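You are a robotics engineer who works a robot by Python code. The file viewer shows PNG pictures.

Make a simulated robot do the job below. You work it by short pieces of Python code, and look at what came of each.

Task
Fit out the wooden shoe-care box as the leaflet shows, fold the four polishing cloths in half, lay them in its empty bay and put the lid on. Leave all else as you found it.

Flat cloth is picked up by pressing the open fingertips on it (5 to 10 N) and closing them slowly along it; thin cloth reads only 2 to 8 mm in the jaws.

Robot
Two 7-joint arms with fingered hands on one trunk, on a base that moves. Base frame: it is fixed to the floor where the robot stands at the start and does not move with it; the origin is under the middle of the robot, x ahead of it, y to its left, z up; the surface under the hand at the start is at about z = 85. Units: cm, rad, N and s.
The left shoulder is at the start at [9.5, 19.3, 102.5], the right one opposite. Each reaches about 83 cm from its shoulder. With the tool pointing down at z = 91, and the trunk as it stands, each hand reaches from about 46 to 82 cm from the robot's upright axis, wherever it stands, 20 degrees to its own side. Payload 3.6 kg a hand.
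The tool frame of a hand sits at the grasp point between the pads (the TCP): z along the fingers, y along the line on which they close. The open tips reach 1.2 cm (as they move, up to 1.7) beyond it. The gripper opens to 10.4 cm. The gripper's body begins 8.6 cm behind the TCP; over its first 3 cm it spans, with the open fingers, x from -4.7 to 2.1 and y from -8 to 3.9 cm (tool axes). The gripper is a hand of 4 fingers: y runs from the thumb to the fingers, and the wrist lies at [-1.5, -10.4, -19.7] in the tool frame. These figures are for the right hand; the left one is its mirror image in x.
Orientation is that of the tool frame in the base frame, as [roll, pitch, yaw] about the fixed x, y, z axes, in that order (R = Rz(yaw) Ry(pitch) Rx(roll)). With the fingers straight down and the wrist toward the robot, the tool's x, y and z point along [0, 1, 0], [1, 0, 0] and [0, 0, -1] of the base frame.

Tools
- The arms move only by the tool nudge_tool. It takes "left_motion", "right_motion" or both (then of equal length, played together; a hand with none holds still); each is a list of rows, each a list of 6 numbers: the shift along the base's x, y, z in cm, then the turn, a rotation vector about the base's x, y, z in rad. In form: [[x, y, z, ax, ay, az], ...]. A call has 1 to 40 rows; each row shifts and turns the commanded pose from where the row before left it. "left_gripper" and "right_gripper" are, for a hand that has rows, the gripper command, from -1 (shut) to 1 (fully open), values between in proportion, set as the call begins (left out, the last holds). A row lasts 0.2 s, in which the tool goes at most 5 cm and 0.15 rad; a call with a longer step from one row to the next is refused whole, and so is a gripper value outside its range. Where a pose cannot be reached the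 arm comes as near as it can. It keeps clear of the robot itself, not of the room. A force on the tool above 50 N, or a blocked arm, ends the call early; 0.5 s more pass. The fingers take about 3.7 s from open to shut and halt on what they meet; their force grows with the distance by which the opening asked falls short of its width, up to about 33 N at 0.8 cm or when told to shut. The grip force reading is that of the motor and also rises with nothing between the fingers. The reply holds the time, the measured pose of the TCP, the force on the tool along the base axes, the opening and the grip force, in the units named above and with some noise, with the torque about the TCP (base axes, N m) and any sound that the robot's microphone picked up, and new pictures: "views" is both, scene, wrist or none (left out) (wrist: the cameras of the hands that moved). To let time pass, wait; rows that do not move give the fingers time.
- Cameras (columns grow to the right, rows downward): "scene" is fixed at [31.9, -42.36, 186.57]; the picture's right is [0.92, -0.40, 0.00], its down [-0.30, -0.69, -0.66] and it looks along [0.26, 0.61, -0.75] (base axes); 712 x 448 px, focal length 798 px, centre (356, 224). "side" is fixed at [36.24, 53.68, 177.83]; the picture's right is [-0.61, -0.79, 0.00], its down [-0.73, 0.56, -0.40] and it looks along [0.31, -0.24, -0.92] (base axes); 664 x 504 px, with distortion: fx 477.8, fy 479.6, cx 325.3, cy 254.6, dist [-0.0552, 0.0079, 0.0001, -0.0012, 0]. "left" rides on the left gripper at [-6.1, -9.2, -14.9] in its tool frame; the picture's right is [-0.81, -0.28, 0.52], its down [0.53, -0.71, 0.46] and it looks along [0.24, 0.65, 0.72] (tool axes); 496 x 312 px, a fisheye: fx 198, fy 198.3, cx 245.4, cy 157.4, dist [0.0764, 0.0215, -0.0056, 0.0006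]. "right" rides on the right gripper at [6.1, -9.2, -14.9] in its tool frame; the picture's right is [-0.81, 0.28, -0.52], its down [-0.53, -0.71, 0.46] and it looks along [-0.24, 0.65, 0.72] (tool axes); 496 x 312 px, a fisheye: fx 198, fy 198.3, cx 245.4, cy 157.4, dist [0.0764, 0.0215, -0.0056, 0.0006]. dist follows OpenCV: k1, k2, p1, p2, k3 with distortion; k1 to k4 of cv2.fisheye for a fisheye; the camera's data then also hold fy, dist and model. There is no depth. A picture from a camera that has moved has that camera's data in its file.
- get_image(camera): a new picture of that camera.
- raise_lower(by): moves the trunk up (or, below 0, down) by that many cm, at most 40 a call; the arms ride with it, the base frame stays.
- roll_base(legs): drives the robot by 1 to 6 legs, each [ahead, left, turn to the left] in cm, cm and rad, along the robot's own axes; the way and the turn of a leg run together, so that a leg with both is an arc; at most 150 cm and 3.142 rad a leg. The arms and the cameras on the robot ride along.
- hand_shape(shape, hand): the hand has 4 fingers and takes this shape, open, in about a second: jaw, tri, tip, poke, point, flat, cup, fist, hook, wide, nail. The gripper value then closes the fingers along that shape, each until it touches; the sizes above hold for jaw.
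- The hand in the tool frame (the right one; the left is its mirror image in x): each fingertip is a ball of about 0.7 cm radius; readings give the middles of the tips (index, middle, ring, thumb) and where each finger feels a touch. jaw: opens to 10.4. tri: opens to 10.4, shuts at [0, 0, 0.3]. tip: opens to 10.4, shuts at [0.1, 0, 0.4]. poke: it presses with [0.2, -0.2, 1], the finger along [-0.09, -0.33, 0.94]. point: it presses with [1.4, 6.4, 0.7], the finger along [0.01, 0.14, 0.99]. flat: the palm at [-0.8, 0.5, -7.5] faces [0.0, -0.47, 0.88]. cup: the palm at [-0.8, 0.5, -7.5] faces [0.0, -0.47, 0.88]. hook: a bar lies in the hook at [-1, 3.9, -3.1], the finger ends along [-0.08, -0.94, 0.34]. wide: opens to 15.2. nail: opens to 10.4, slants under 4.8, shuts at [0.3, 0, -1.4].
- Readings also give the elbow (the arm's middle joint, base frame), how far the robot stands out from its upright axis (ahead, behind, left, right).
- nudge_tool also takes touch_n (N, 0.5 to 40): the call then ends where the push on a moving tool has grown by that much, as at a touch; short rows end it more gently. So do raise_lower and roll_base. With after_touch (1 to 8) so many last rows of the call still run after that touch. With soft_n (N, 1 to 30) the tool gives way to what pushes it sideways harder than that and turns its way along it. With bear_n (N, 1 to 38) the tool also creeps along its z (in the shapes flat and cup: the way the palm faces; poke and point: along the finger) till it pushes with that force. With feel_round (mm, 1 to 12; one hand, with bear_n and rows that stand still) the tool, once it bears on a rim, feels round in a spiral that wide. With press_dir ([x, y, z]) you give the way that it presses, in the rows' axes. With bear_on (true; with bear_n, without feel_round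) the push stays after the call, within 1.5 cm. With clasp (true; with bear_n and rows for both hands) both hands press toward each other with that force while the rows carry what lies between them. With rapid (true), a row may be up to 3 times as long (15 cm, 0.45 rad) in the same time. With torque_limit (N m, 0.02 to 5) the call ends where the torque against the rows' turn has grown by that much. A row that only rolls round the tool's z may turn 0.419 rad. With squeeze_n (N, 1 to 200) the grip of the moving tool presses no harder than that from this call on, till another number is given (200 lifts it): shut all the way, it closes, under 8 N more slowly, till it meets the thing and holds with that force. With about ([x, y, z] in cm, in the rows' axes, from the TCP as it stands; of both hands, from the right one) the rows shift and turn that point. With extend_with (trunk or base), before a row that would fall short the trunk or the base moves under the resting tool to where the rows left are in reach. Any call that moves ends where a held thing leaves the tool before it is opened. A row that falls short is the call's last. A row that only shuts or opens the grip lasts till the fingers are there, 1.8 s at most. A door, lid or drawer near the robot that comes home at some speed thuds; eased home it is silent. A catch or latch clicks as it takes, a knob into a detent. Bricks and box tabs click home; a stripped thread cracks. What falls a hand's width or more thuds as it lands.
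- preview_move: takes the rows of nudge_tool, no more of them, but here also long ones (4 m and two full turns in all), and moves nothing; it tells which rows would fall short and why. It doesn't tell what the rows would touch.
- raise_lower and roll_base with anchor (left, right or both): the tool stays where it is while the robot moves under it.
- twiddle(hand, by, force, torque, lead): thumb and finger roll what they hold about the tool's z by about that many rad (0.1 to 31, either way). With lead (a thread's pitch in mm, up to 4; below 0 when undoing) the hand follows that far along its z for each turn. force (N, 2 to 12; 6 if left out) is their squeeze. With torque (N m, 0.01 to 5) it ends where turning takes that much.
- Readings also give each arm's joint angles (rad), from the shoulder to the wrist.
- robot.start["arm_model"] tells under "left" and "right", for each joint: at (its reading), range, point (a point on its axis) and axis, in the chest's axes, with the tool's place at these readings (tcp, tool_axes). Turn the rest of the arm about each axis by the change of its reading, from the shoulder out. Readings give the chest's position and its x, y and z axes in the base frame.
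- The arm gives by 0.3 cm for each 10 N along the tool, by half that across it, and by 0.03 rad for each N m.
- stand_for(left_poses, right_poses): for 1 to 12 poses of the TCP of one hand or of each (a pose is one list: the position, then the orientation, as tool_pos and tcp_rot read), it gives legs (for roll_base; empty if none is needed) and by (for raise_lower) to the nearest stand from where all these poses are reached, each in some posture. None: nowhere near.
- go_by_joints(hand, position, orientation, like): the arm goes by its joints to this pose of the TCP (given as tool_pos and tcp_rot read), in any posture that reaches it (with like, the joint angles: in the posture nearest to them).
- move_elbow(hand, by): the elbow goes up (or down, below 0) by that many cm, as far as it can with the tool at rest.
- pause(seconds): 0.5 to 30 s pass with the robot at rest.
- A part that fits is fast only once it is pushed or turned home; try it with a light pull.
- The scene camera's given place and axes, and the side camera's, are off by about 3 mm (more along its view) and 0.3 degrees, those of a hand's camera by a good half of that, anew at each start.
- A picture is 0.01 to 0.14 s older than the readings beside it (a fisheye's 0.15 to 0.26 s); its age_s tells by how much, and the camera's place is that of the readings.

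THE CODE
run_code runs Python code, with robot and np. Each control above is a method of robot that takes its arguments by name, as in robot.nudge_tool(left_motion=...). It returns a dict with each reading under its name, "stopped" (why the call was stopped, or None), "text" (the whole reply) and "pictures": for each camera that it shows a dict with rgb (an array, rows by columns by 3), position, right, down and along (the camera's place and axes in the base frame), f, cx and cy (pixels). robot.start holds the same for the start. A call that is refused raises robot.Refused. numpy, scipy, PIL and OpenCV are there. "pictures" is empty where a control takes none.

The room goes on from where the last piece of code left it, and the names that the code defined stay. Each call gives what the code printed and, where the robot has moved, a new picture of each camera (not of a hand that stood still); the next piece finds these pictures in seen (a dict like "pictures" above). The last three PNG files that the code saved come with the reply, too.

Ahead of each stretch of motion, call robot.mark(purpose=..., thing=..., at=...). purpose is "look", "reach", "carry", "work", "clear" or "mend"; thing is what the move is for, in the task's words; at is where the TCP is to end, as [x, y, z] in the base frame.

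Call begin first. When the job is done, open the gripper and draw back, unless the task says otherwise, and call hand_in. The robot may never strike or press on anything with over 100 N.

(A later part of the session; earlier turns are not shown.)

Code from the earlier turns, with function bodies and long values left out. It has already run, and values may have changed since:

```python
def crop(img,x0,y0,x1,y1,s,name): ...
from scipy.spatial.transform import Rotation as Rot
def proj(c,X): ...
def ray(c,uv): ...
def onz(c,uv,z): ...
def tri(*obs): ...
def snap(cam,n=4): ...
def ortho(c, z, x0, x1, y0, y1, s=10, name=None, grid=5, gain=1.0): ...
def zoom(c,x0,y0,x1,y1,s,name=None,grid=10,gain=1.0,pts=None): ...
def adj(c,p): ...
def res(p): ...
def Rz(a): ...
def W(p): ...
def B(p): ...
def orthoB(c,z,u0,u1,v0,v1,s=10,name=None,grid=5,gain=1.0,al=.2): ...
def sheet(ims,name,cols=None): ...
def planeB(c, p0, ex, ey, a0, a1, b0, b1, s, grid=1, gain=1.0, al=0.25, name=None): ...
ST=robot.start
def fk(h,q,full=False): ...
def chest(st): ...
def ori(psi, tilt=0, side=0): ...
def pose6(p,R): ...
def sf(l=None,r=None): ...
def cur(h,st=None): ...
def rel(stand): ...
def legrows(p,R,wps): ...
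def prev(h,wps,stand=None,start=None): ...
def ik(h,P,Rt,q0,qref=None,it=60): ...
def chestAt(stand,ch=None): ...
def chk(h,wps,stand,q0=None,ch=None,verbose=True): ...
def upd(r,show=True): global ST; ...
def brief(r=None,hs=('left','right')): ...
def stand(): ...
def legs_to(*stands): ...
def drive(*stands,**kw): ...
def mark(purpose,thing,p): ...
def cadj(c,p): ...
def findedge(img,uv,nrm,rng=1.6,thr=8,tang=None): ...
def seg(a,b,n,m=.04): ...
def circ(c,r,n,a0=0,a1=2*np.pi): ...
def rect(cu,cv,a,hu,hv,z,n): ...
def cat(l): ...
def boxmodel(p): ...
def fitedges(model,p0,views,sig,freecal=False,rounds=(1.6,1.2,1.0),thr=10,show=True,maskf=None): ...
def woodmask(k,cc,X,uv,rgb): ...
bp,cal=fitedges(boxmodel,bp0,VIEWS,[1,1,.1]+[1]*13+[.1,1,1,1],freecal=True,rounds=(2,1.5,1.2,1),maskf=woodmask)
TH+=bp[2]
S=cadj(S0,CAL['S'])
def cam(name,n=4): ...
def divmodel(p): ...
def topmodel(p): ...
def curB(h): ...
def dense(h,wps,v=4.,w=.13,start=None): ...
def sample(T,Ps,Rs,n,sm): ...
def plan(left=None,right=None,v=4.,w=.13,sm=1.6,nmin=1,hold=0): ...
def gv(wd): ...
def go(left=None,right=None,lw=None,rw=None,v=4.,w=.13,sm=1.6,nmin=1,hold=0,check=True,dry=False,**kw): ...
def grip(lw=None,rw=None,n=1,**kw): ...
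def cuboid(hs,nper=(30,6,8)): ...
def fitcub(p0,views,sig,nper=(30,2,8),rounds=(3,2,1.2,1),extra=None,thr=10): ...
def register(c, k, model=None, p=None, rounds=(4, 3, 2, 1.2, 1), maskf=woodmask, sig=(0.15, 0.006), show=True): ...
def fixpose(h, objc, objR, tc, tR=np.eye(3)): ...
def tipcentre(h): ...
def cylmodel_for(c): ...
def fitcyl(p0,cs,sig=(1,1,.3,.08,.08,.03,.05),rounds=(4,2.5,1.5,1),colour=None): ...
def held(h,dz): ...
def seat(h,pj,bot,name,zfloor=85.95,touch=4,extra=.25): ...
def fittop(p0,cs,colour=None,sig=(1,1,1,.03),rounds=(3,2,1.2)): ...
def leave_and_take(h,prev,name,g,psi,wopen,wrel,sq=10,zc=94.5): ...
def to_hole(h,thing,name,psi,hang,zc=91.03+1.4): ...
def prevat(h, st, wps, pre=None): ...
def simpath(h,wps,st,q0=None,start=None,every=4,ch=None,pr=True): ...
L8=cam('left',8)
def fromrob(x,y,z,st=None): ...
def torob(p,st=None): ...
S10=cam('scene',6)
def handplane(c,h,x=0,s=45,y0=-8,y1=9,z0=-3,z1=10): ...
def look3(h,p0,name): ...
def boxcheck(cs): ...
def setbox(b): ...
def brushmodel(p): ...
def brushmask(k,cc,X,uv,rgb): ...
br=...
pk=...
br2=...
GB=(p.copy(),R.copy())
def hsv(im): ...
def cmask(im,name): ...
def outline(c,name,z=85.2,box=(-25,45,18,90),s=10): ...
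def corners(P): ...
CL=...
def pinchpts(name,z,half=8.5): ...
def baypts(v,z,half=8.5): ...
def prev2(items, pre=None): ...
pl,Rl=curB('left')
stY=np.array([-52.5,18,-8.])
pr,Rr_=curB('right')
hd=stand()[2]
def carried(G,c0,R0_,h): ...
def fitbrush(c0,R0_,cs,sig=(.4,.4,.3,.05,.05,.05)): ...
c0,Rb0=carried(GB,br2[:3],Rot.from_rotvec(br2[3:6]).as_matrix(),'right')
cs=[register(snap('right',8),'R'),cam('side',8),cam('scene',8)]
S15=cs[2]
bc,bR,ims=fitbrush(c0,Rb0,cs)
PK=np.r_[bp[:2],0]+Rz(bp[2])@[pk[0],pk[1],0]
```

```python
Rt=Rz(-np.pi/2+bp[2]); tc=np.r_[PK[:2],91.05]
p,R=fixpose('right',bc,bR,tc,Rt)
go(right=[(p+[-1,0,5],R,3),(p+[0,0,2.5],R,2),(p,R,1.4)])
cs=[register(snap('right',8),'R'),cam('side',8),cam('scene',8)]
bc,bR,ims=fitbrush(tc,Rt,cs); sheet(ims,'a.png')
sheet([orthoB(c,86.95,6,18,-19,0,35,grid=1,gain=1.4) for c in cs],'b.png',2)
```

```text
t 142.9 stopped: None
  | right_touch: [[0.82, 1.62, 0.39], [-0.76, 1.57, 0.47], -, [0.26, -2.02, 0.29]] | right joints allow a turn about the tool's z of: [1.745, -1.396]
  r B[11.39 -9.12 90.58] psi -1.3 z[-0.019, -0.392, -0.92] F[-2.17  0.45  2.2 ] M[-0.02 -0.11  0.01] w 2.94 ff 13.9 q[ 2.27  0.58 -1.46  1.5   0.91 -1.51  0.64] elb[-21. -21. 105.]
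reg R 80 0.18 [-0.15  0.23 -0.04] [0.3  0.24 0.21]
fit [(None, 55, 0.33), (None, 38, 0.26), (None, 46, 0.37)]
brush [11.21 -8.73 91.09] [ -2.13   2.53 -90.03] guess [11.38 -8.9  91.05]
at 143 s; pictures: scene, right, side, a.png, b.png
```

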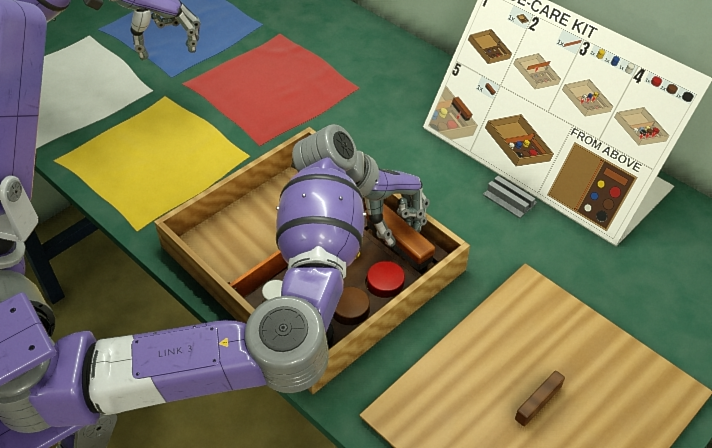

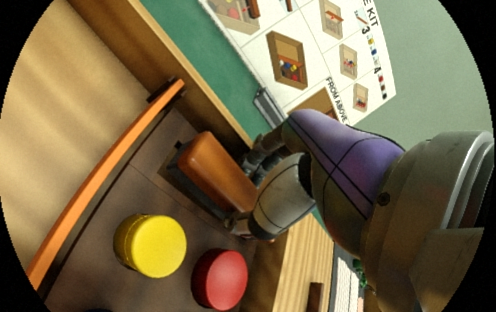

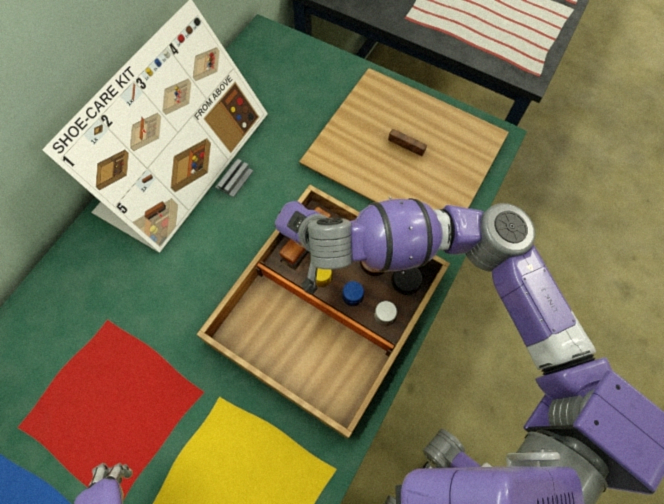

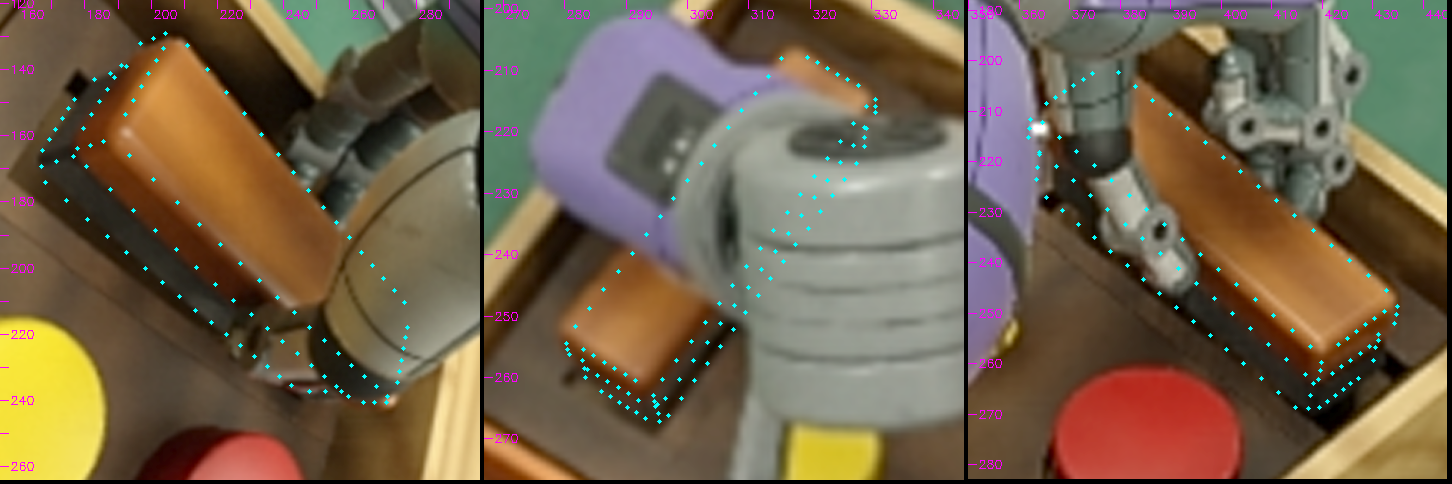

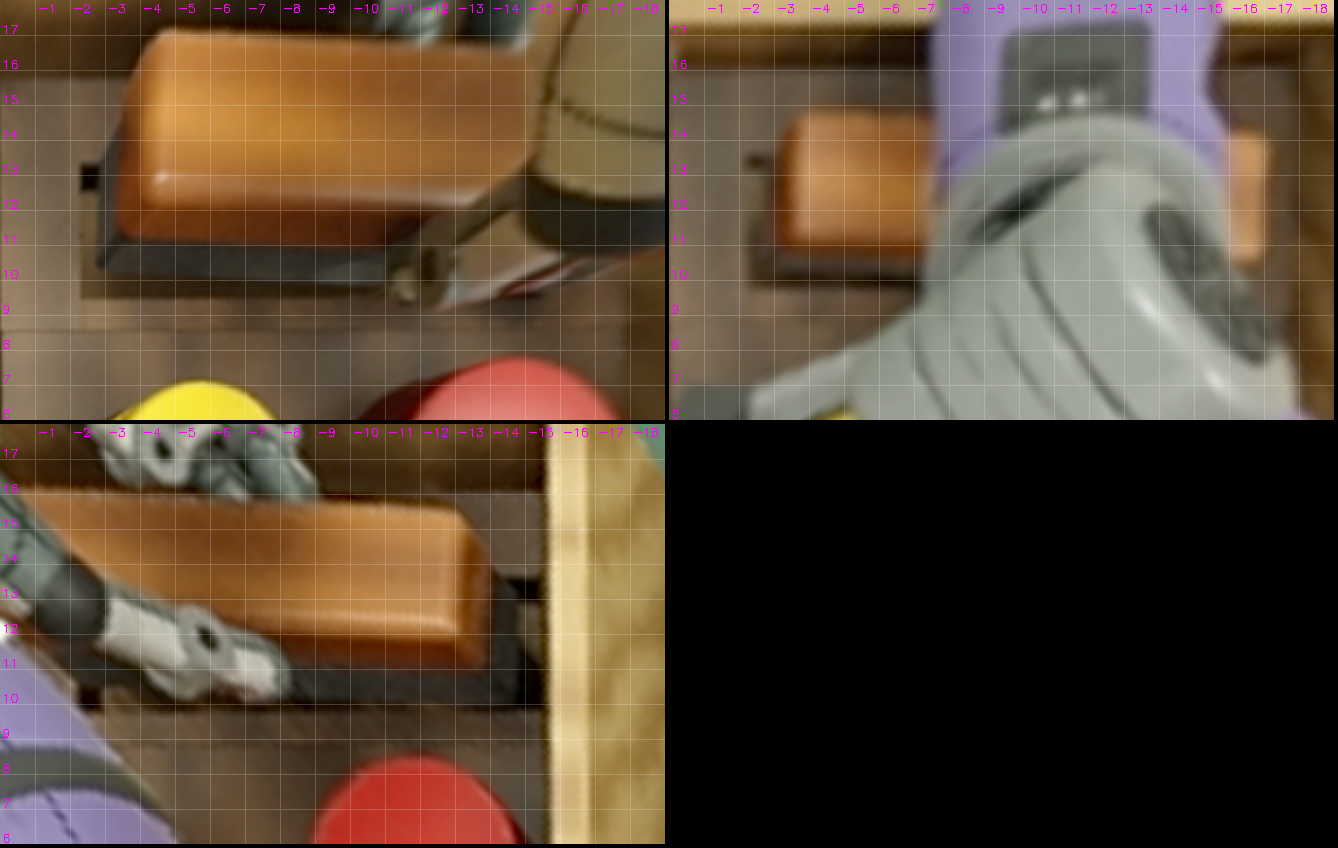

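```python
Lc=cam('left',6)
b=boxcheck([cs[1],cs[2]]); setbox(b)
cs[0]=register(snap('right',8),'R')
bc,bR,ims=fitbrush(bc,Rt,cs); sheet(ims,'a.png')
PK=np.r_[bp[:2],0]+Rz(bp[2])@[pk[0],pk[1],0]; print('pocket',PK,'brush bottom',bc-3.54*bR[:,2])
print('kinematic guess',*[x if i==0 else Rot.from_matrix(x).as_euler('xyz',degrees=True) for i,x in enumerate(carried(GB,br2[:3],Rot.from_rotvec(br2[3:6]).as_matrix(),'right'))])
zoom(cs[2],360,170,460,270,9,'b.png',gain=1.3)
```

```text
fit [(None, 279, 0.1), (None, 229, 0.1)]
box moved [0.39 0.24] 0.42 lid [  5.86 -42.04] 2.08
reg R 84 0.1 [-0.08 -0.05  0.16] [0.11 0.06 0.02]
fit [(None, 57, 0.3), (None, 46, 0.29), (None, 71, 0.31)]
brush [11.44 -8.73 90.98] [ -0.14   0.65 -92.67] guess [11.21 -8.73 91.09]
pocket [11.67 -8.82  0.  ] brush bottom [11.43 -8.69 87.44]
kinematic guess [11.26 -9.23 90.97] [ -0.69  -0.61 -91.75]
at 143 s; pictures: a.png, b.png
```

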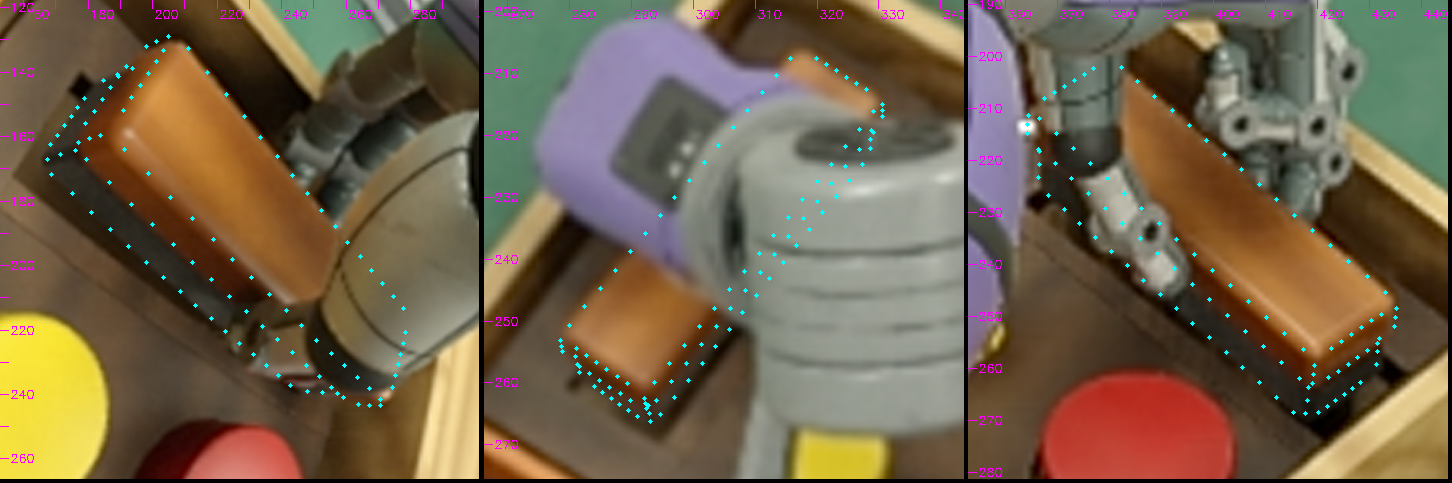

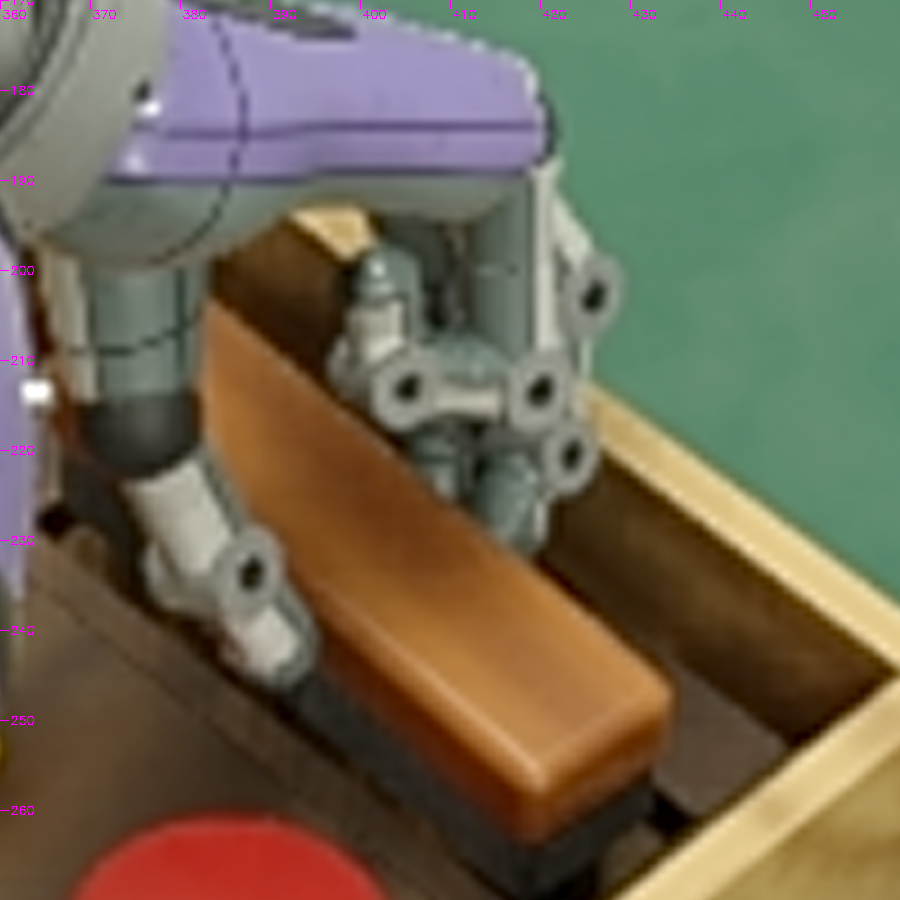

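```python
sheet([handplane(cs[2],'right',-1.75,s=55,y0=-6,y1=8,z0=-3,z1=9),handplane(S15,'right',-1.75,s=1)],'a.png')
p,R=curB('right'); Rb=Rz(-TH)@R
for nm,uv in(('mid DIP',(423.5,220.5)),('mid PIP',(426,203)),('thumb IP',(388,233.5))):
    c=cs[2]; d=Rz(-TH)@ray(c,uv); o=B(c['position']); x=-1.75 if 'mid' in nm else -.8
    t=(x-(o-p)@Rb[:,0])/(d@Rb[:,0]); X=o+t*d; print(nm,'tool',(X-p)@Rb,'box',X)
```

```text
mid DIP tool [-1.75  3.62 -0.52] box [ 14.98 -10.61  91.7 ]
mid PIP tool [-1.75  4.94 -3.07] box [16.35 -9.65 94.04]
thumb IP tool [-0.8  -2.94 -1.65] box [ 8.46 -9.15 92.44]
at 143 s; pictures: a.png
```

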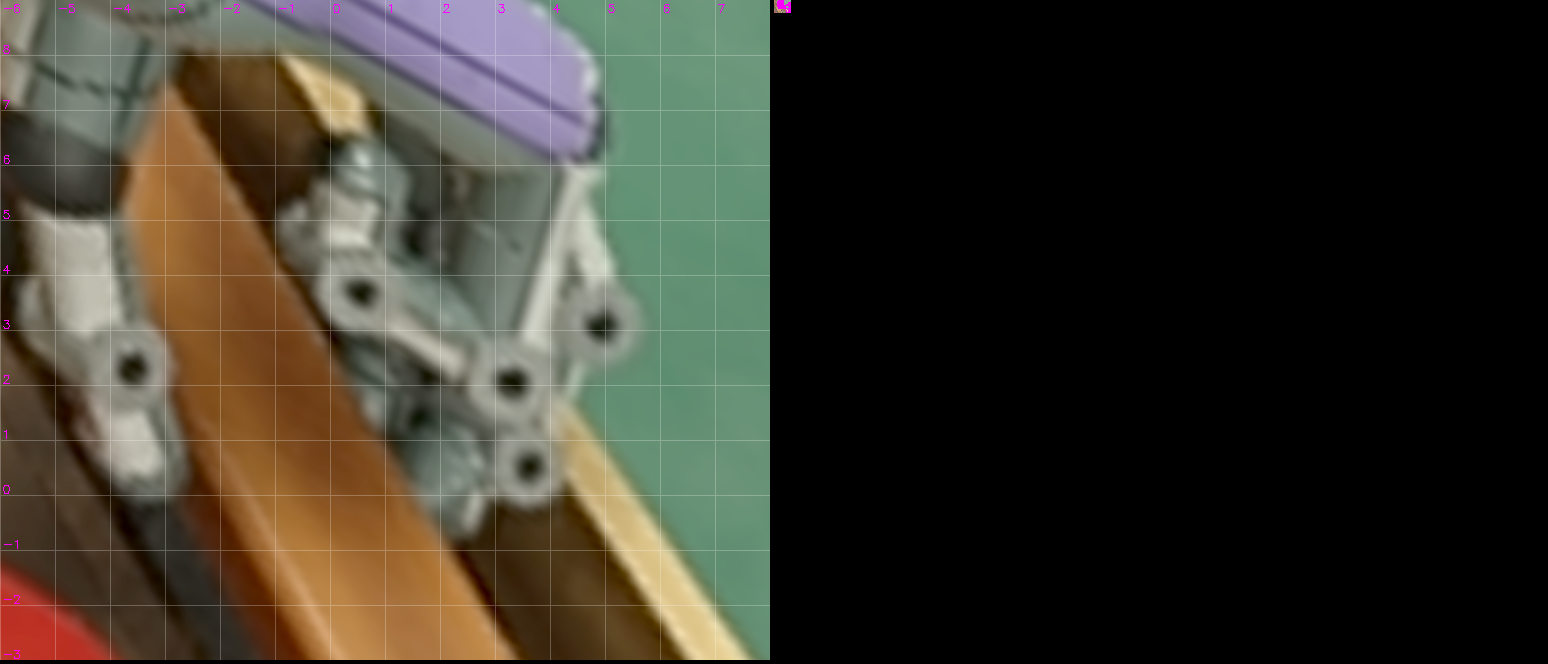

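```python
bot=bc-3.54*bR[:,2]; bR2=Rz(np.radians(-92.3))
Rt=Rz(bp[2])@Rot.from_rotvec([0,np.radians(-16),0]).as_matrix()@Rz(-np.pi/2)
p1,R1_=fixpose('right',bot,bR2,np.r_[PK[:2]+[.03,0],87.5],Rt)
go(right=[(p1,R1_)],w=.08,sm=1)
cs=[register(snap('right',8),'R'),cam('side',8),cam('scene',8)]
b=boxcheck([cs[1],cs[2]])
bc,bR,ims=fitbrush(np.r_[PK[:2]+[.03,0],87.5]+3.54*Rt[:,2],Rt,cs); sheet(ims,'a.png'); print('bottom',bc-3.54*bR[:,2],'pocket',PK)
```

```text
t 144.5 stopped: None
  | right_touch: [[0.9, 1.63, 0.43], [-0.88, 1.58, 0.46], -, [-0.02, -1.93, 0.31]] | right joints allow a turn about the tool's z of: [2.443, -2.269]
  r B[10.85 -9.29 90.32] psi 1.6 z[0.246, -0.385, -0.889] F[ 0.32 -0.01 -0.5 ] M[ 0.01  0.07 -0.01] w 2.91 ff 14.4 q[ 2.2   0.73 -1.46  1.8   0.64 -1.39  0.84] elb[-24. -24. 103.]
reg R 82 0.18 [ 0.18 -0.35  0.25] [-1.05 -0.86 -0.65]
fit [(None, 278, 0.1), (None, 245, 0.1)]
box moved [0.43 0.24] 0.51 lid [  5.86 -42.04] 2.09
fit [(None, 51, 0.18), (None, 62, 0.32), (None, 43, 0.48)]
brush [10.86 -8.97 90.79] [ 10.8    0.3  -88.94] guess [10.72 -8.83 90.9 ]
bottom [11.52 -8.94 87.31] pocket [11.67 -8.82  0.  ]
at 145 s; pictures: scene, right, side, a.png
```

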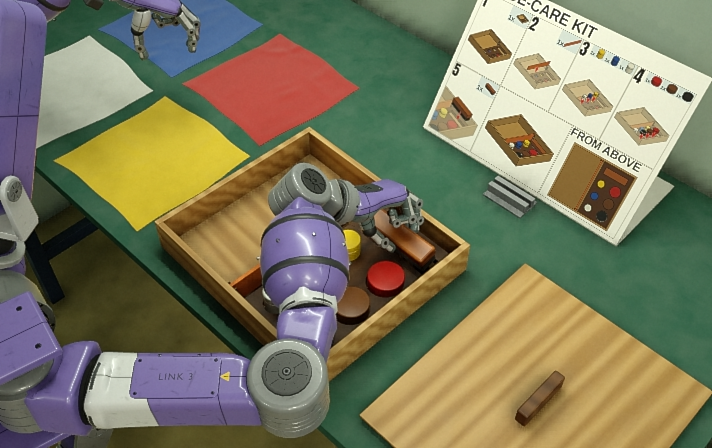

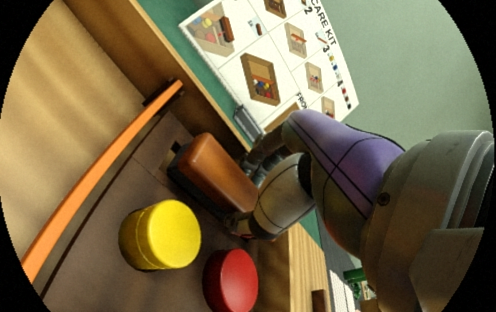

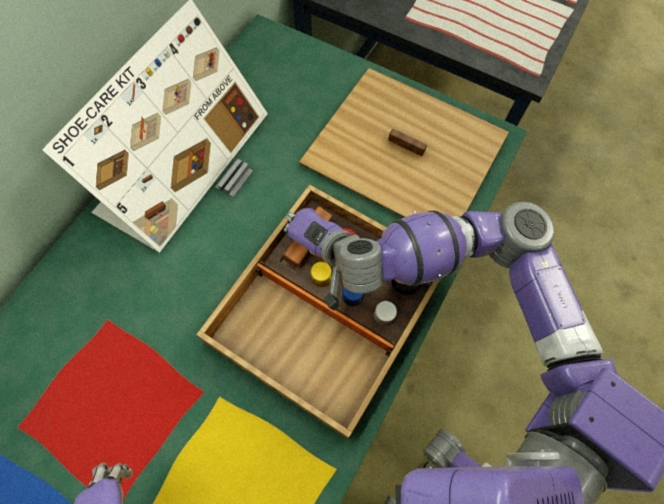

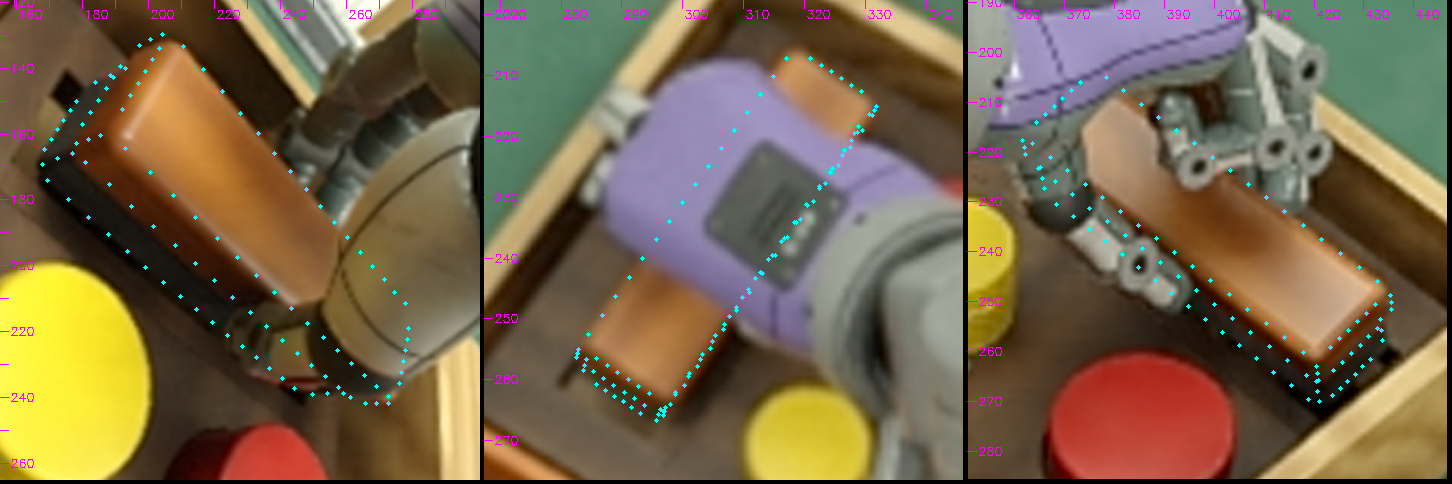

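```python
setbox(b); p,R=curB('right')
r=go(right=[(p+[.04,0,-1.4],R,.35)],touch_n=3,sm=.8)
cs=[cam('right',8),cam('side',8),cam('scene',8)]; b=boxcheck(cs[1:])
sheet([zoom(cs[0],150,110,290,260,5,gain=1.6),zoom(cs[2],360,180,460,290,7,gain=1.5)],'a.png')
```

```text
t 146.3 stopped: stopped in row 5 (right hand): the force on the tool changed by as much as was asked; the commanded pose now lies on the row's line, as far along as the tool got
  | right_touch: [[0.86, 1.66, 0.38], [-0.98, 1.61, 0.43], -, [-0.03, -1.96, 0.36]] | right joints allow a turn about the tool's z of: [2.443, -2.269] | stopped in row 5 (right hand): the force on the tool changed by as much as was asked; the commanded pose now lies on the row's line, as far along as the tool got
  r B[10.92 -9.29 89.16] psi 1.5 z[0.244, -0.386, -0.89] F[0.29 0.22 1.1 ] M[ 0.02  0.08 -0.02] w 2.91 ff 14.6 q[ 2.17  0.73 -1.46  1.8   0.62 -1.38  0.86] elb[-24. -24. 102.]
fit [(None, 277, 0.1), (None, 252, 0.1)]
box moved [0.43 0.24] 0.51 lid [  5.86 -42.04] 2.08
at 146 s; pictures: scene, right, side, a.png
```

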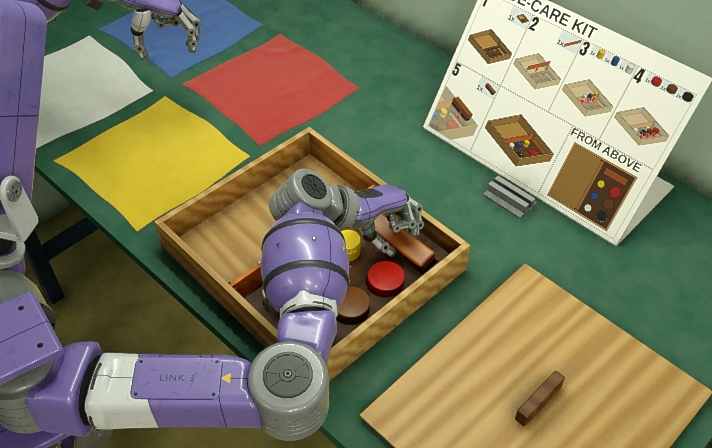

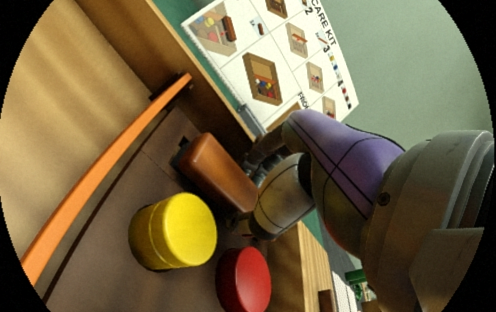

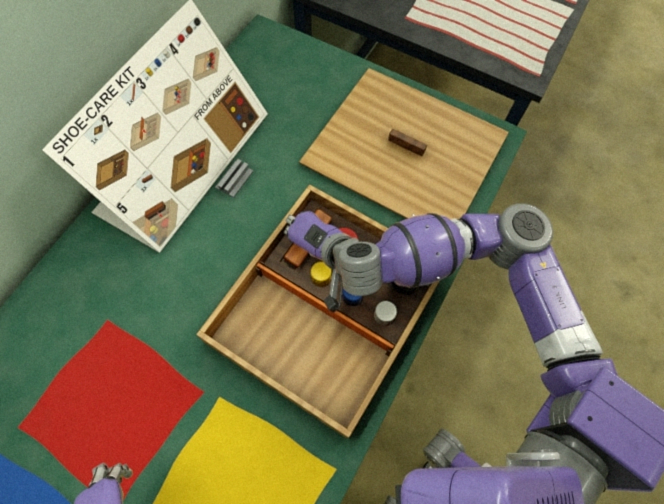

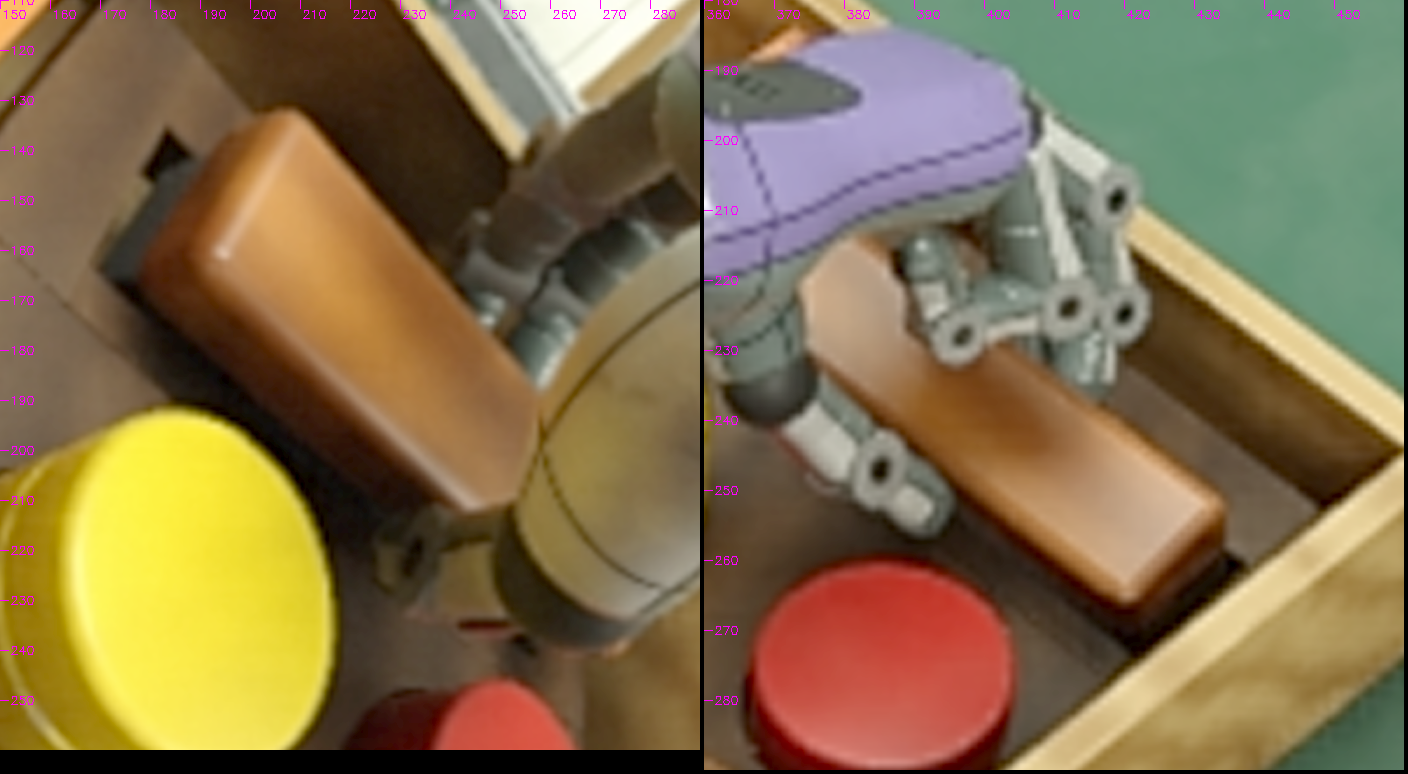

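```python
p,R=curB('right'); mark('clear','brush',p+[0,0,8]); grip(rw=4.2)
go(right=[(p+[.25,0,2.2],R,.9),(p+[-2,2,8],ori(5,8,-15),3)])
cs=[cam('right',8),cam('side',8),cam('scene',8)]; b=boxcheck(cs[1:])
bc,bR,ims=fitbrush(np.r_[PK[:2],89.35],Rz(-np.pi/2),cs[1:]); sheet(ims+[zoom(cs[0],120,110,300,290,2.6,gain=1.4)],'a.png')
```

```text
t 147.6 stopped: None
  | left_mean force: [0.12, -0.3, -0.46] | right_mean force: [0.26, 0.29, 1.03] | right_touch: [-, -, -, [0.28, -3.32, 1.12]] | right joints allow a turn about the tool's z of: [2.443, -2.269]
  r B[10.85 -9.34 89.16] psi 1.7 z[0.245, -0.385, -0.89] F[0.16 0.16 1.  ] M[0.02 0.05 0.01] w 4.16 ff 0.0 q[ 2.17  0.73 -1.46  1.8   0.62 -1.38  0.85] elb[-24. -24. 102.]
t 149.3 stopped: None
  | right joints allow a turn about the tool's z of: [2.269, -1.92]
  r B[ 8.93 -7.33 97.12] psi 5.1 z[0.159, -0.254, -0.954] F[ 0.12 -0.26  0.2 ] M[0.04 0.04 0.03] w 4.16 ff 0.1 q[ 2.31  0.72 -1.32  1.73  0.98 -1.45  0.66] elb[-24. -24. 106.]
fit [(None, 278, 0.1), (None, 238, 0.1)]
box moved [0.41 0.24] 0.46 lid [  5.86 -42.04] 2.09
fit [(None, 43, 0.55), (None, 52, 0.14)]
brush [11.52 -8.93 89.25] [ 10.14  -0.12 -89.63] guess [11.67 -8.82 89.35]
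at 149 s; pictures: scene, right, side, a.png
```

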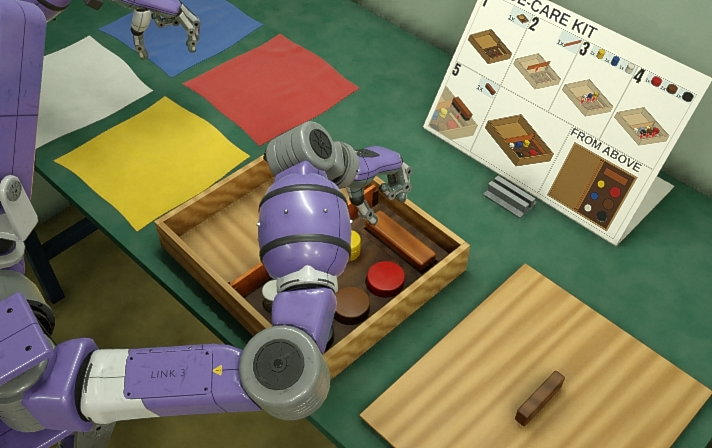

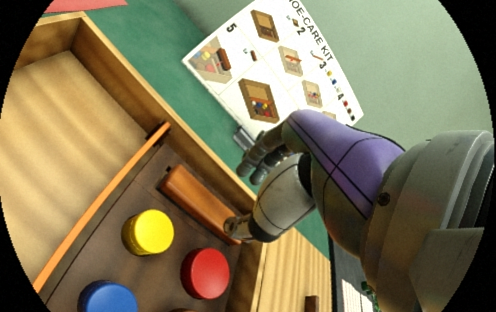

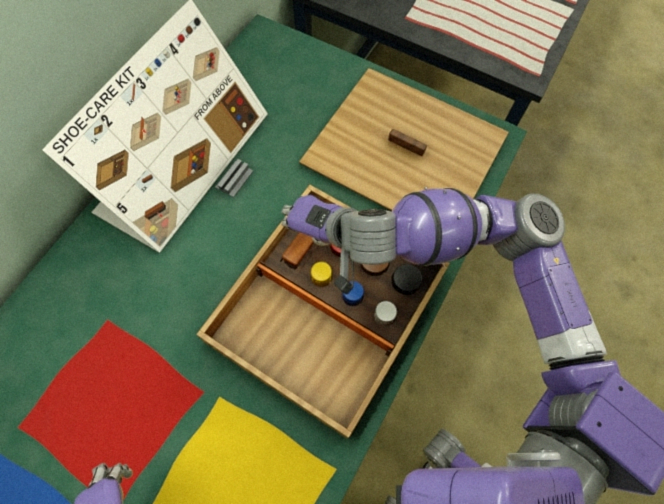

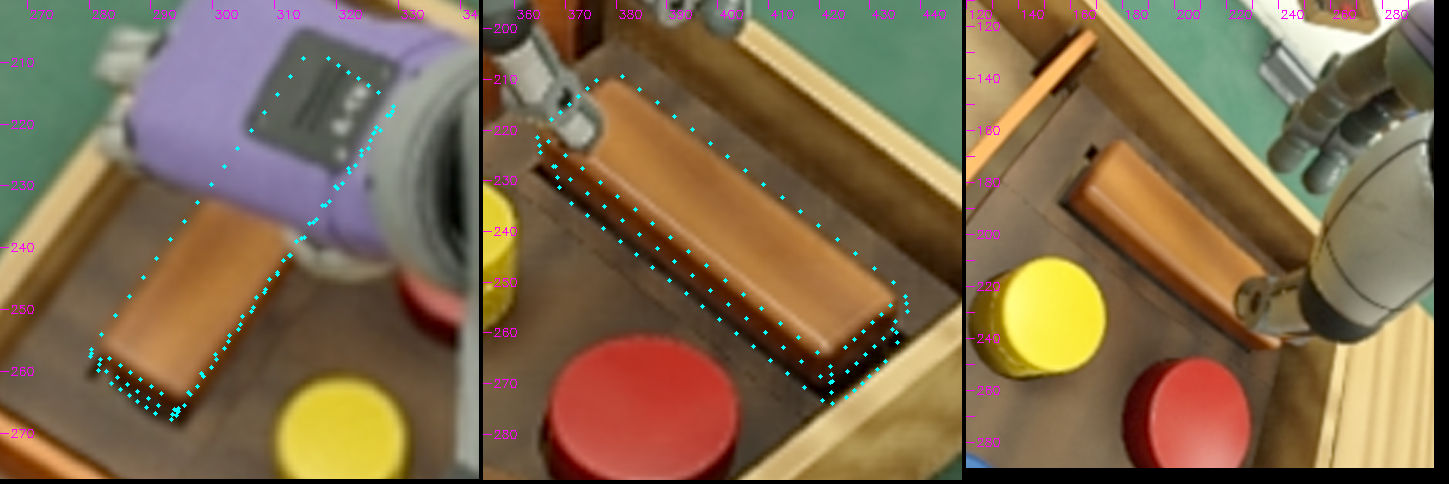

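```python
setbox(b); cs[0]=register(snap('right',8),'R',rounds=(2,1.5,1))
sheet([orthoB(c,89.4,7,17,-18,0,40,grid=1,gain=1.4) for c in cs],'a.png',2)
def flatfit(cs):
    p0=np.r_[PK[:2],89.3,0,0,-np.pi/2,br[6:]]
    for roll in(0,8,16):
        Rm=Rot.from_rotvec([0,np.radians(-roll),0]).as_matrix()@Rz(-np.pi/2); c0=np.r_[PK[:2],85.85+1.48*np.sin(np.radians(roll))]+3.54*Rm[:,2]
        fitbrush(c0,Rm,cs,sig=(.3,.3,.2,.005,.005,.005))
flatfit(cs)
```

```text
reg R 101 0.17 [-0.46  0.04  0.22] [ 0.06  0.36 -0.3 ]
fit [(None, 41, 0.22), (None, 25, 0.47), (None, 41, 0.43)]
brush [11.72 -8.98 89.4 ] [ -0.02  -0.22 -89.79] guess [11.67 -8.82 89.39]
fit [(None, 72, 0.44), (None, 32, 0.45), (None, 75, 0.28)]
brush [11.42 -8.85 89.1 ] [  7.92  -0.25 -90.26] guess [11.18 -8.82 89.56]
fit [(None, 63, 0.25), (None, 16, 0.25), (None, 53, 0.66)]
brush [10.82 -9.02 89.58] [ 15.8   -0.2  -89.95] guess [10.69 -8.82 89.66]
at 149 s; pictures: a.png
```

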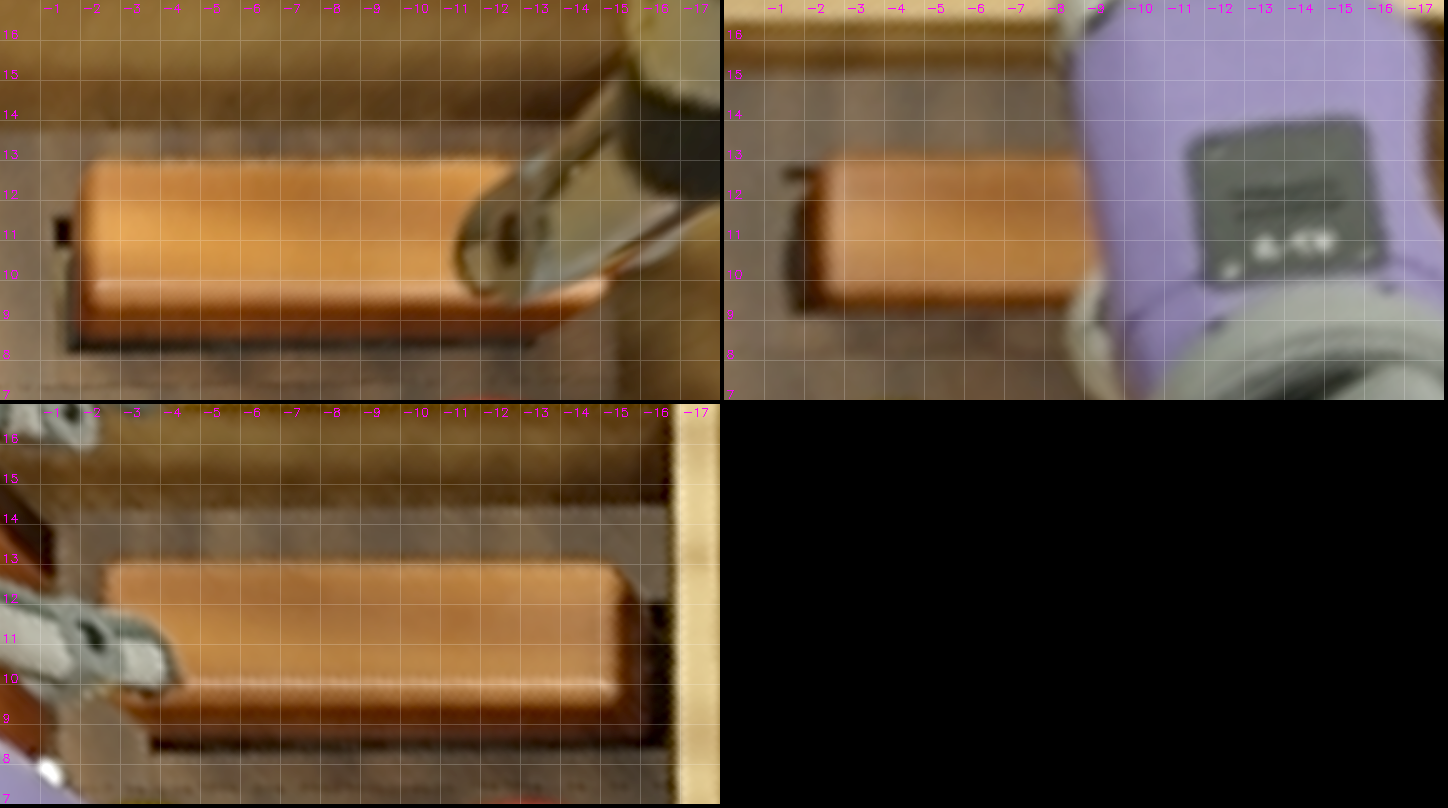

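```python
def midline(P,c,a_,half=8.5):
    # middle between the left and right edges, at +-half along the cloth
    Q=(np.c_[P-c,0*P[:,0]])@Rz(np.radians(a_)); out=[]
    for s_ in(-half,0,half):
        m=np.abs(Q[:,0]-s_)<2.5; l=Q[m&(Q[:,1]>8),1]; r_=Q[m&(Q[:,1]<-8),1]; out.append([(np.median(l)+np.median(r_))/2,np.median(l)-np.median(r_)])
    m=np.abs(Q[:,1])<2.5; f=np.median(Q[m&(Q[:,0]>8),0]); n=np.median(Q[m&(Q[:,0]<-8),0]); print('mid offsets,width',np.round(out,2).tolist(),'ends',round(n,2),round(f,2))
P,A=outline(S15,'yellow'); print(corners(P),A); midline(P,*CL['yellow'])
P,A=outline(S,'red'); midline(P,*CL['red'])
P,A=outline(S10,'white'); midline(P,*CL['white'])
P,A=outline(L8,'blue'); midline(P,*CL['blue'])
(pl,Rl),(pr,Rr_)=pinchpts('yellow',87.2)
go(left=[(pl+[0,1.5,6],Rl),(pl,Rl,2)],right=[([0,10,98],ori(45)),(pr+[0,-3,7],Rr_),(pr,Rr_,2)],dry=True)
```

```text
[[-17.2  24.5]
 [  7.2  26.3]
 [  5.7  50.4]
 [-18.8  49.1]] 609.11
mid offsets,width [[0.03, 24.55], [-0.37, 25.24], [-0.18, 24.3]] ends -12.0 12.98
mid offsets,width [[-0.05, 24.51], [-0.45, 25.18], [-0.36, 24.5]] ends -12.15 13.04
mid offsets,width [[-0.45, 23.4], [-0.25, 25.43], [-0.2, 24.8]] ends -12.2 13.12
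mid offsets,width [[-0.05, 24.74], [-0.33, 25.33], [-0.12, 24.69]] ends -12.27 13.13
PREVIEW 19 rows: every row is in reach
at 149 s; pictures: scene, side
```

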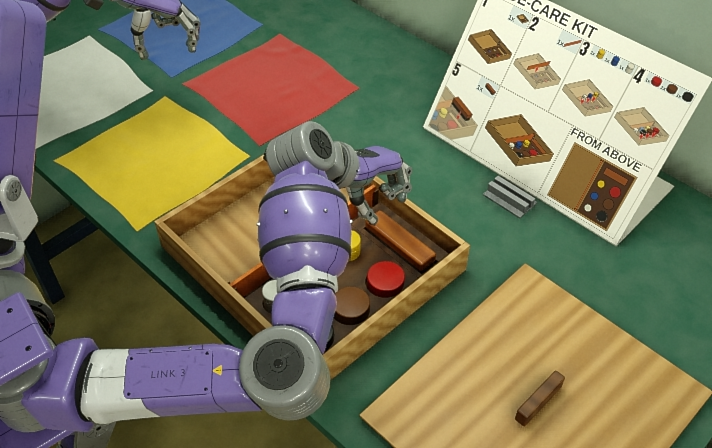

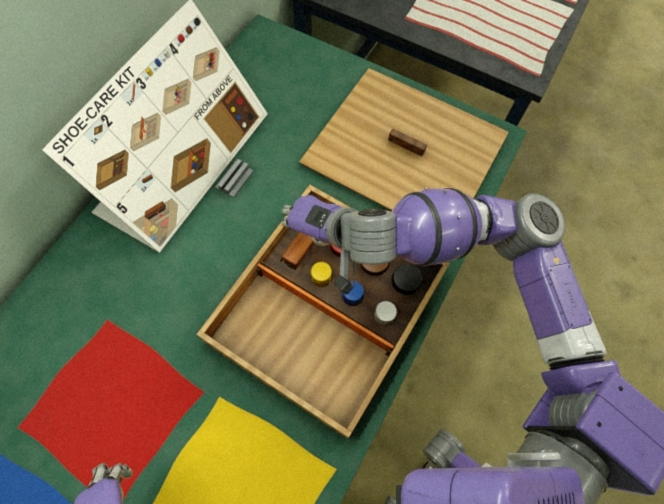

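```python
for n in CL: CL[n]=(CL[n][0]+[.45,-.15],CL[n][1])
HALF=9.0
(pl,Rl),(pr,Rr_)=pinchpts('yellow',86.9,HALF)
mark('reach','yellow polishing cloth',pr-[0,0,.7])
go(left=[(pl+[0,1.5,6],Rl),(pl,Rl,2)],right=[([0,10,98],ori(45)),(pr+[0,-3,7],Rr_),(pr,Rr_,2)],lw=4.6,rw=4.6)
Z=[[0.]*6]
r=upd(robot.nudge_tool(left_motion=Z*4,right_motion=Z*4,bear_n=7)); print(r['left_fingertips'],r['right_fingertips'])
```

```text
t 153.6 stopped: None
  | left joints allow a turn about the tool's z of: [2.094, -3.84] | right joints allow a turn about the tool's z of: [1.571, -1.047]
  l B[ 3.76 37.76 86.92] psi -86.1 z[0.005, -0.022, -1.0] F[-0.57 -0.12 -0.1 ] M[ 0.01 -0.07  0.04] w 4.55 ff 0.1 q[ 1.95  1.13 -1.1   1.55  2.   -1.41 -0.95] elb[-21.  60. 100.]
  r B[-14.1   36.69  86.87] psi 93.2 z[-0.004, 0.022, -1.0] F[0.19 0.25 0.7 ] M[-0.09  0.01  0.04] w 4.47 ff 0.0 q[ 2.19 -0.04 -1.44  1.68  1.61 -1.04 -0.06] elb[-15.  -3. 102.]
t 154.8 stopped: None
  | left_mean force: [-0.3, 0.1, 3.08] | left_touch: [-, -, -, [-0.3, -3.52, 1.25]] | right_mean force: [0.25, -0.1, 3.8] | left joints allow a turn about the tool's z of: [2.094, -3.665] | right joints allow a turn about the tool's z of: [1.571, -1.047]
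  l B[ 3.77 37.7  86.3 ] psi -86.5 z[0.006, -0.022, -1.0] F[-0.33  0.86  8.3 ] M[ 0.24 -0.    0.02] w 4.60 ff 0.0 q[ 1.93  1.12 -1.1   1.55  2.   -1.41 -0.97] elb[-21.  60. 100.]
  r B[-14.16  36.75  86.28] psi 93.2 z[-0.003, 0.02, -1.0] F[ 0.24 -0.51  9.8 ] M[-0.31 -0.03  0.01] w 4.52 ff 0.0 q[ 2.18 -0.04 -1.45  1.68  1.59 -1.03 -0.06] elb[-15.  -3. 102.]
[[-0.9, 3.05, 0.45], [0.93, 3.07, 0.37], [2.52, -0.74, -5.56], [-0.03, -3.15, 0.34]] [[0.85, 3.06, 0.45], [-0.94, 2.94, 0.41], [-2.45, -0.68, -5.63], [-0.1, -3.13, 0.31]]
at 155 s; pictures: scene, right, left, side
```

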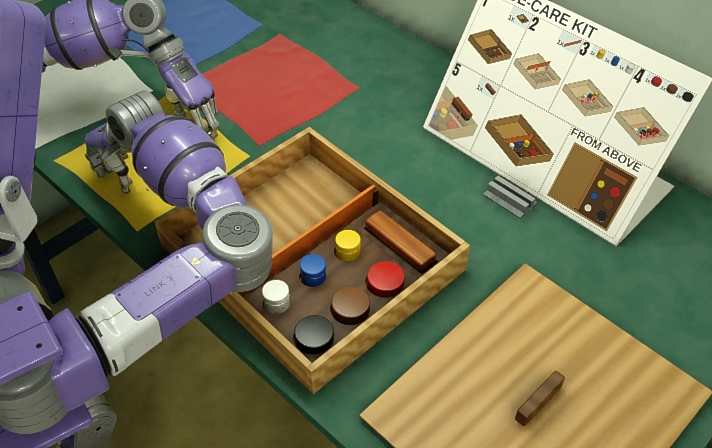

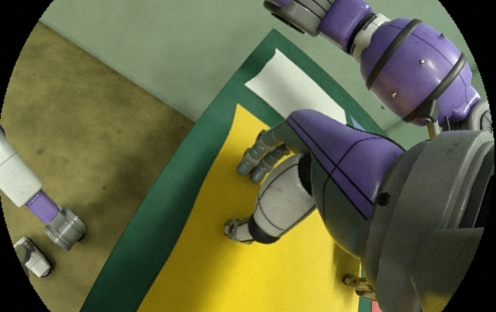

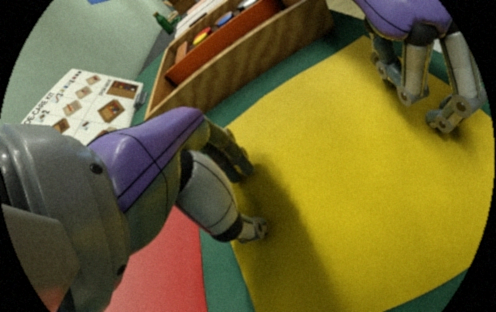

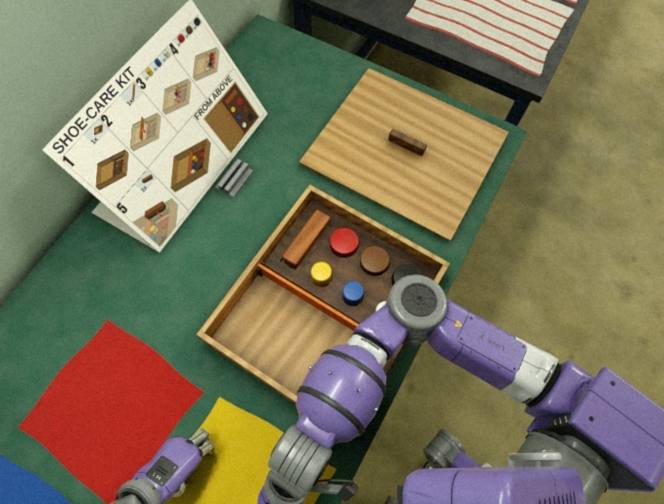

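```python
def turnrows(h,deg,n=2,hold=2):
    p,R=cur(h); v=R@np.array([-np.radians(deg),0,0]); return [[0.,0.,0.]+[float(x) for x in v/n]]*n+Z*hold
r=upd(robot.nudge_tool(left_motion=turnrows('left',-2),right_motion=turnrows('right',-2),bear_n=7))
```

```text
t 156.1 stopped: None
  | left_mean force: [-0.25, 0.07, 7.0] | right_mean force: [0.04, -0.18, 5.97] | left joints allow a turn about the tool's z of: [2.094, -3.665] | right joints allow a turn about the tool's z of: [1.571, -1.047]
  l B[ 3.78 37.65 86.26] psi -86.6 z[0.003, -0.0, -1.0] F[-0.53  0.29  7.5 ] M[-0.19  0.01 -0.02] w 4.63 ff 0.0 q[ 1.94  1.11 -1.1   1.55  1.97 -1.42 -0.95] elb[-21.  60. 100.]
  r B[-14.14  36.79  86.26] psi 93.4 z[-0.005, -0.004, -1.0] F[-0.1  -0.28  6.1 ] M[ 0.03 -0.01  0.05] w 4.60 ff 0.1 q[ 2.19 -0.06 -1.45  1.66  1.61 -1.06 -0.06] elb[-15.  -2. 102.]
at 156 s; pictures: scene, side
```

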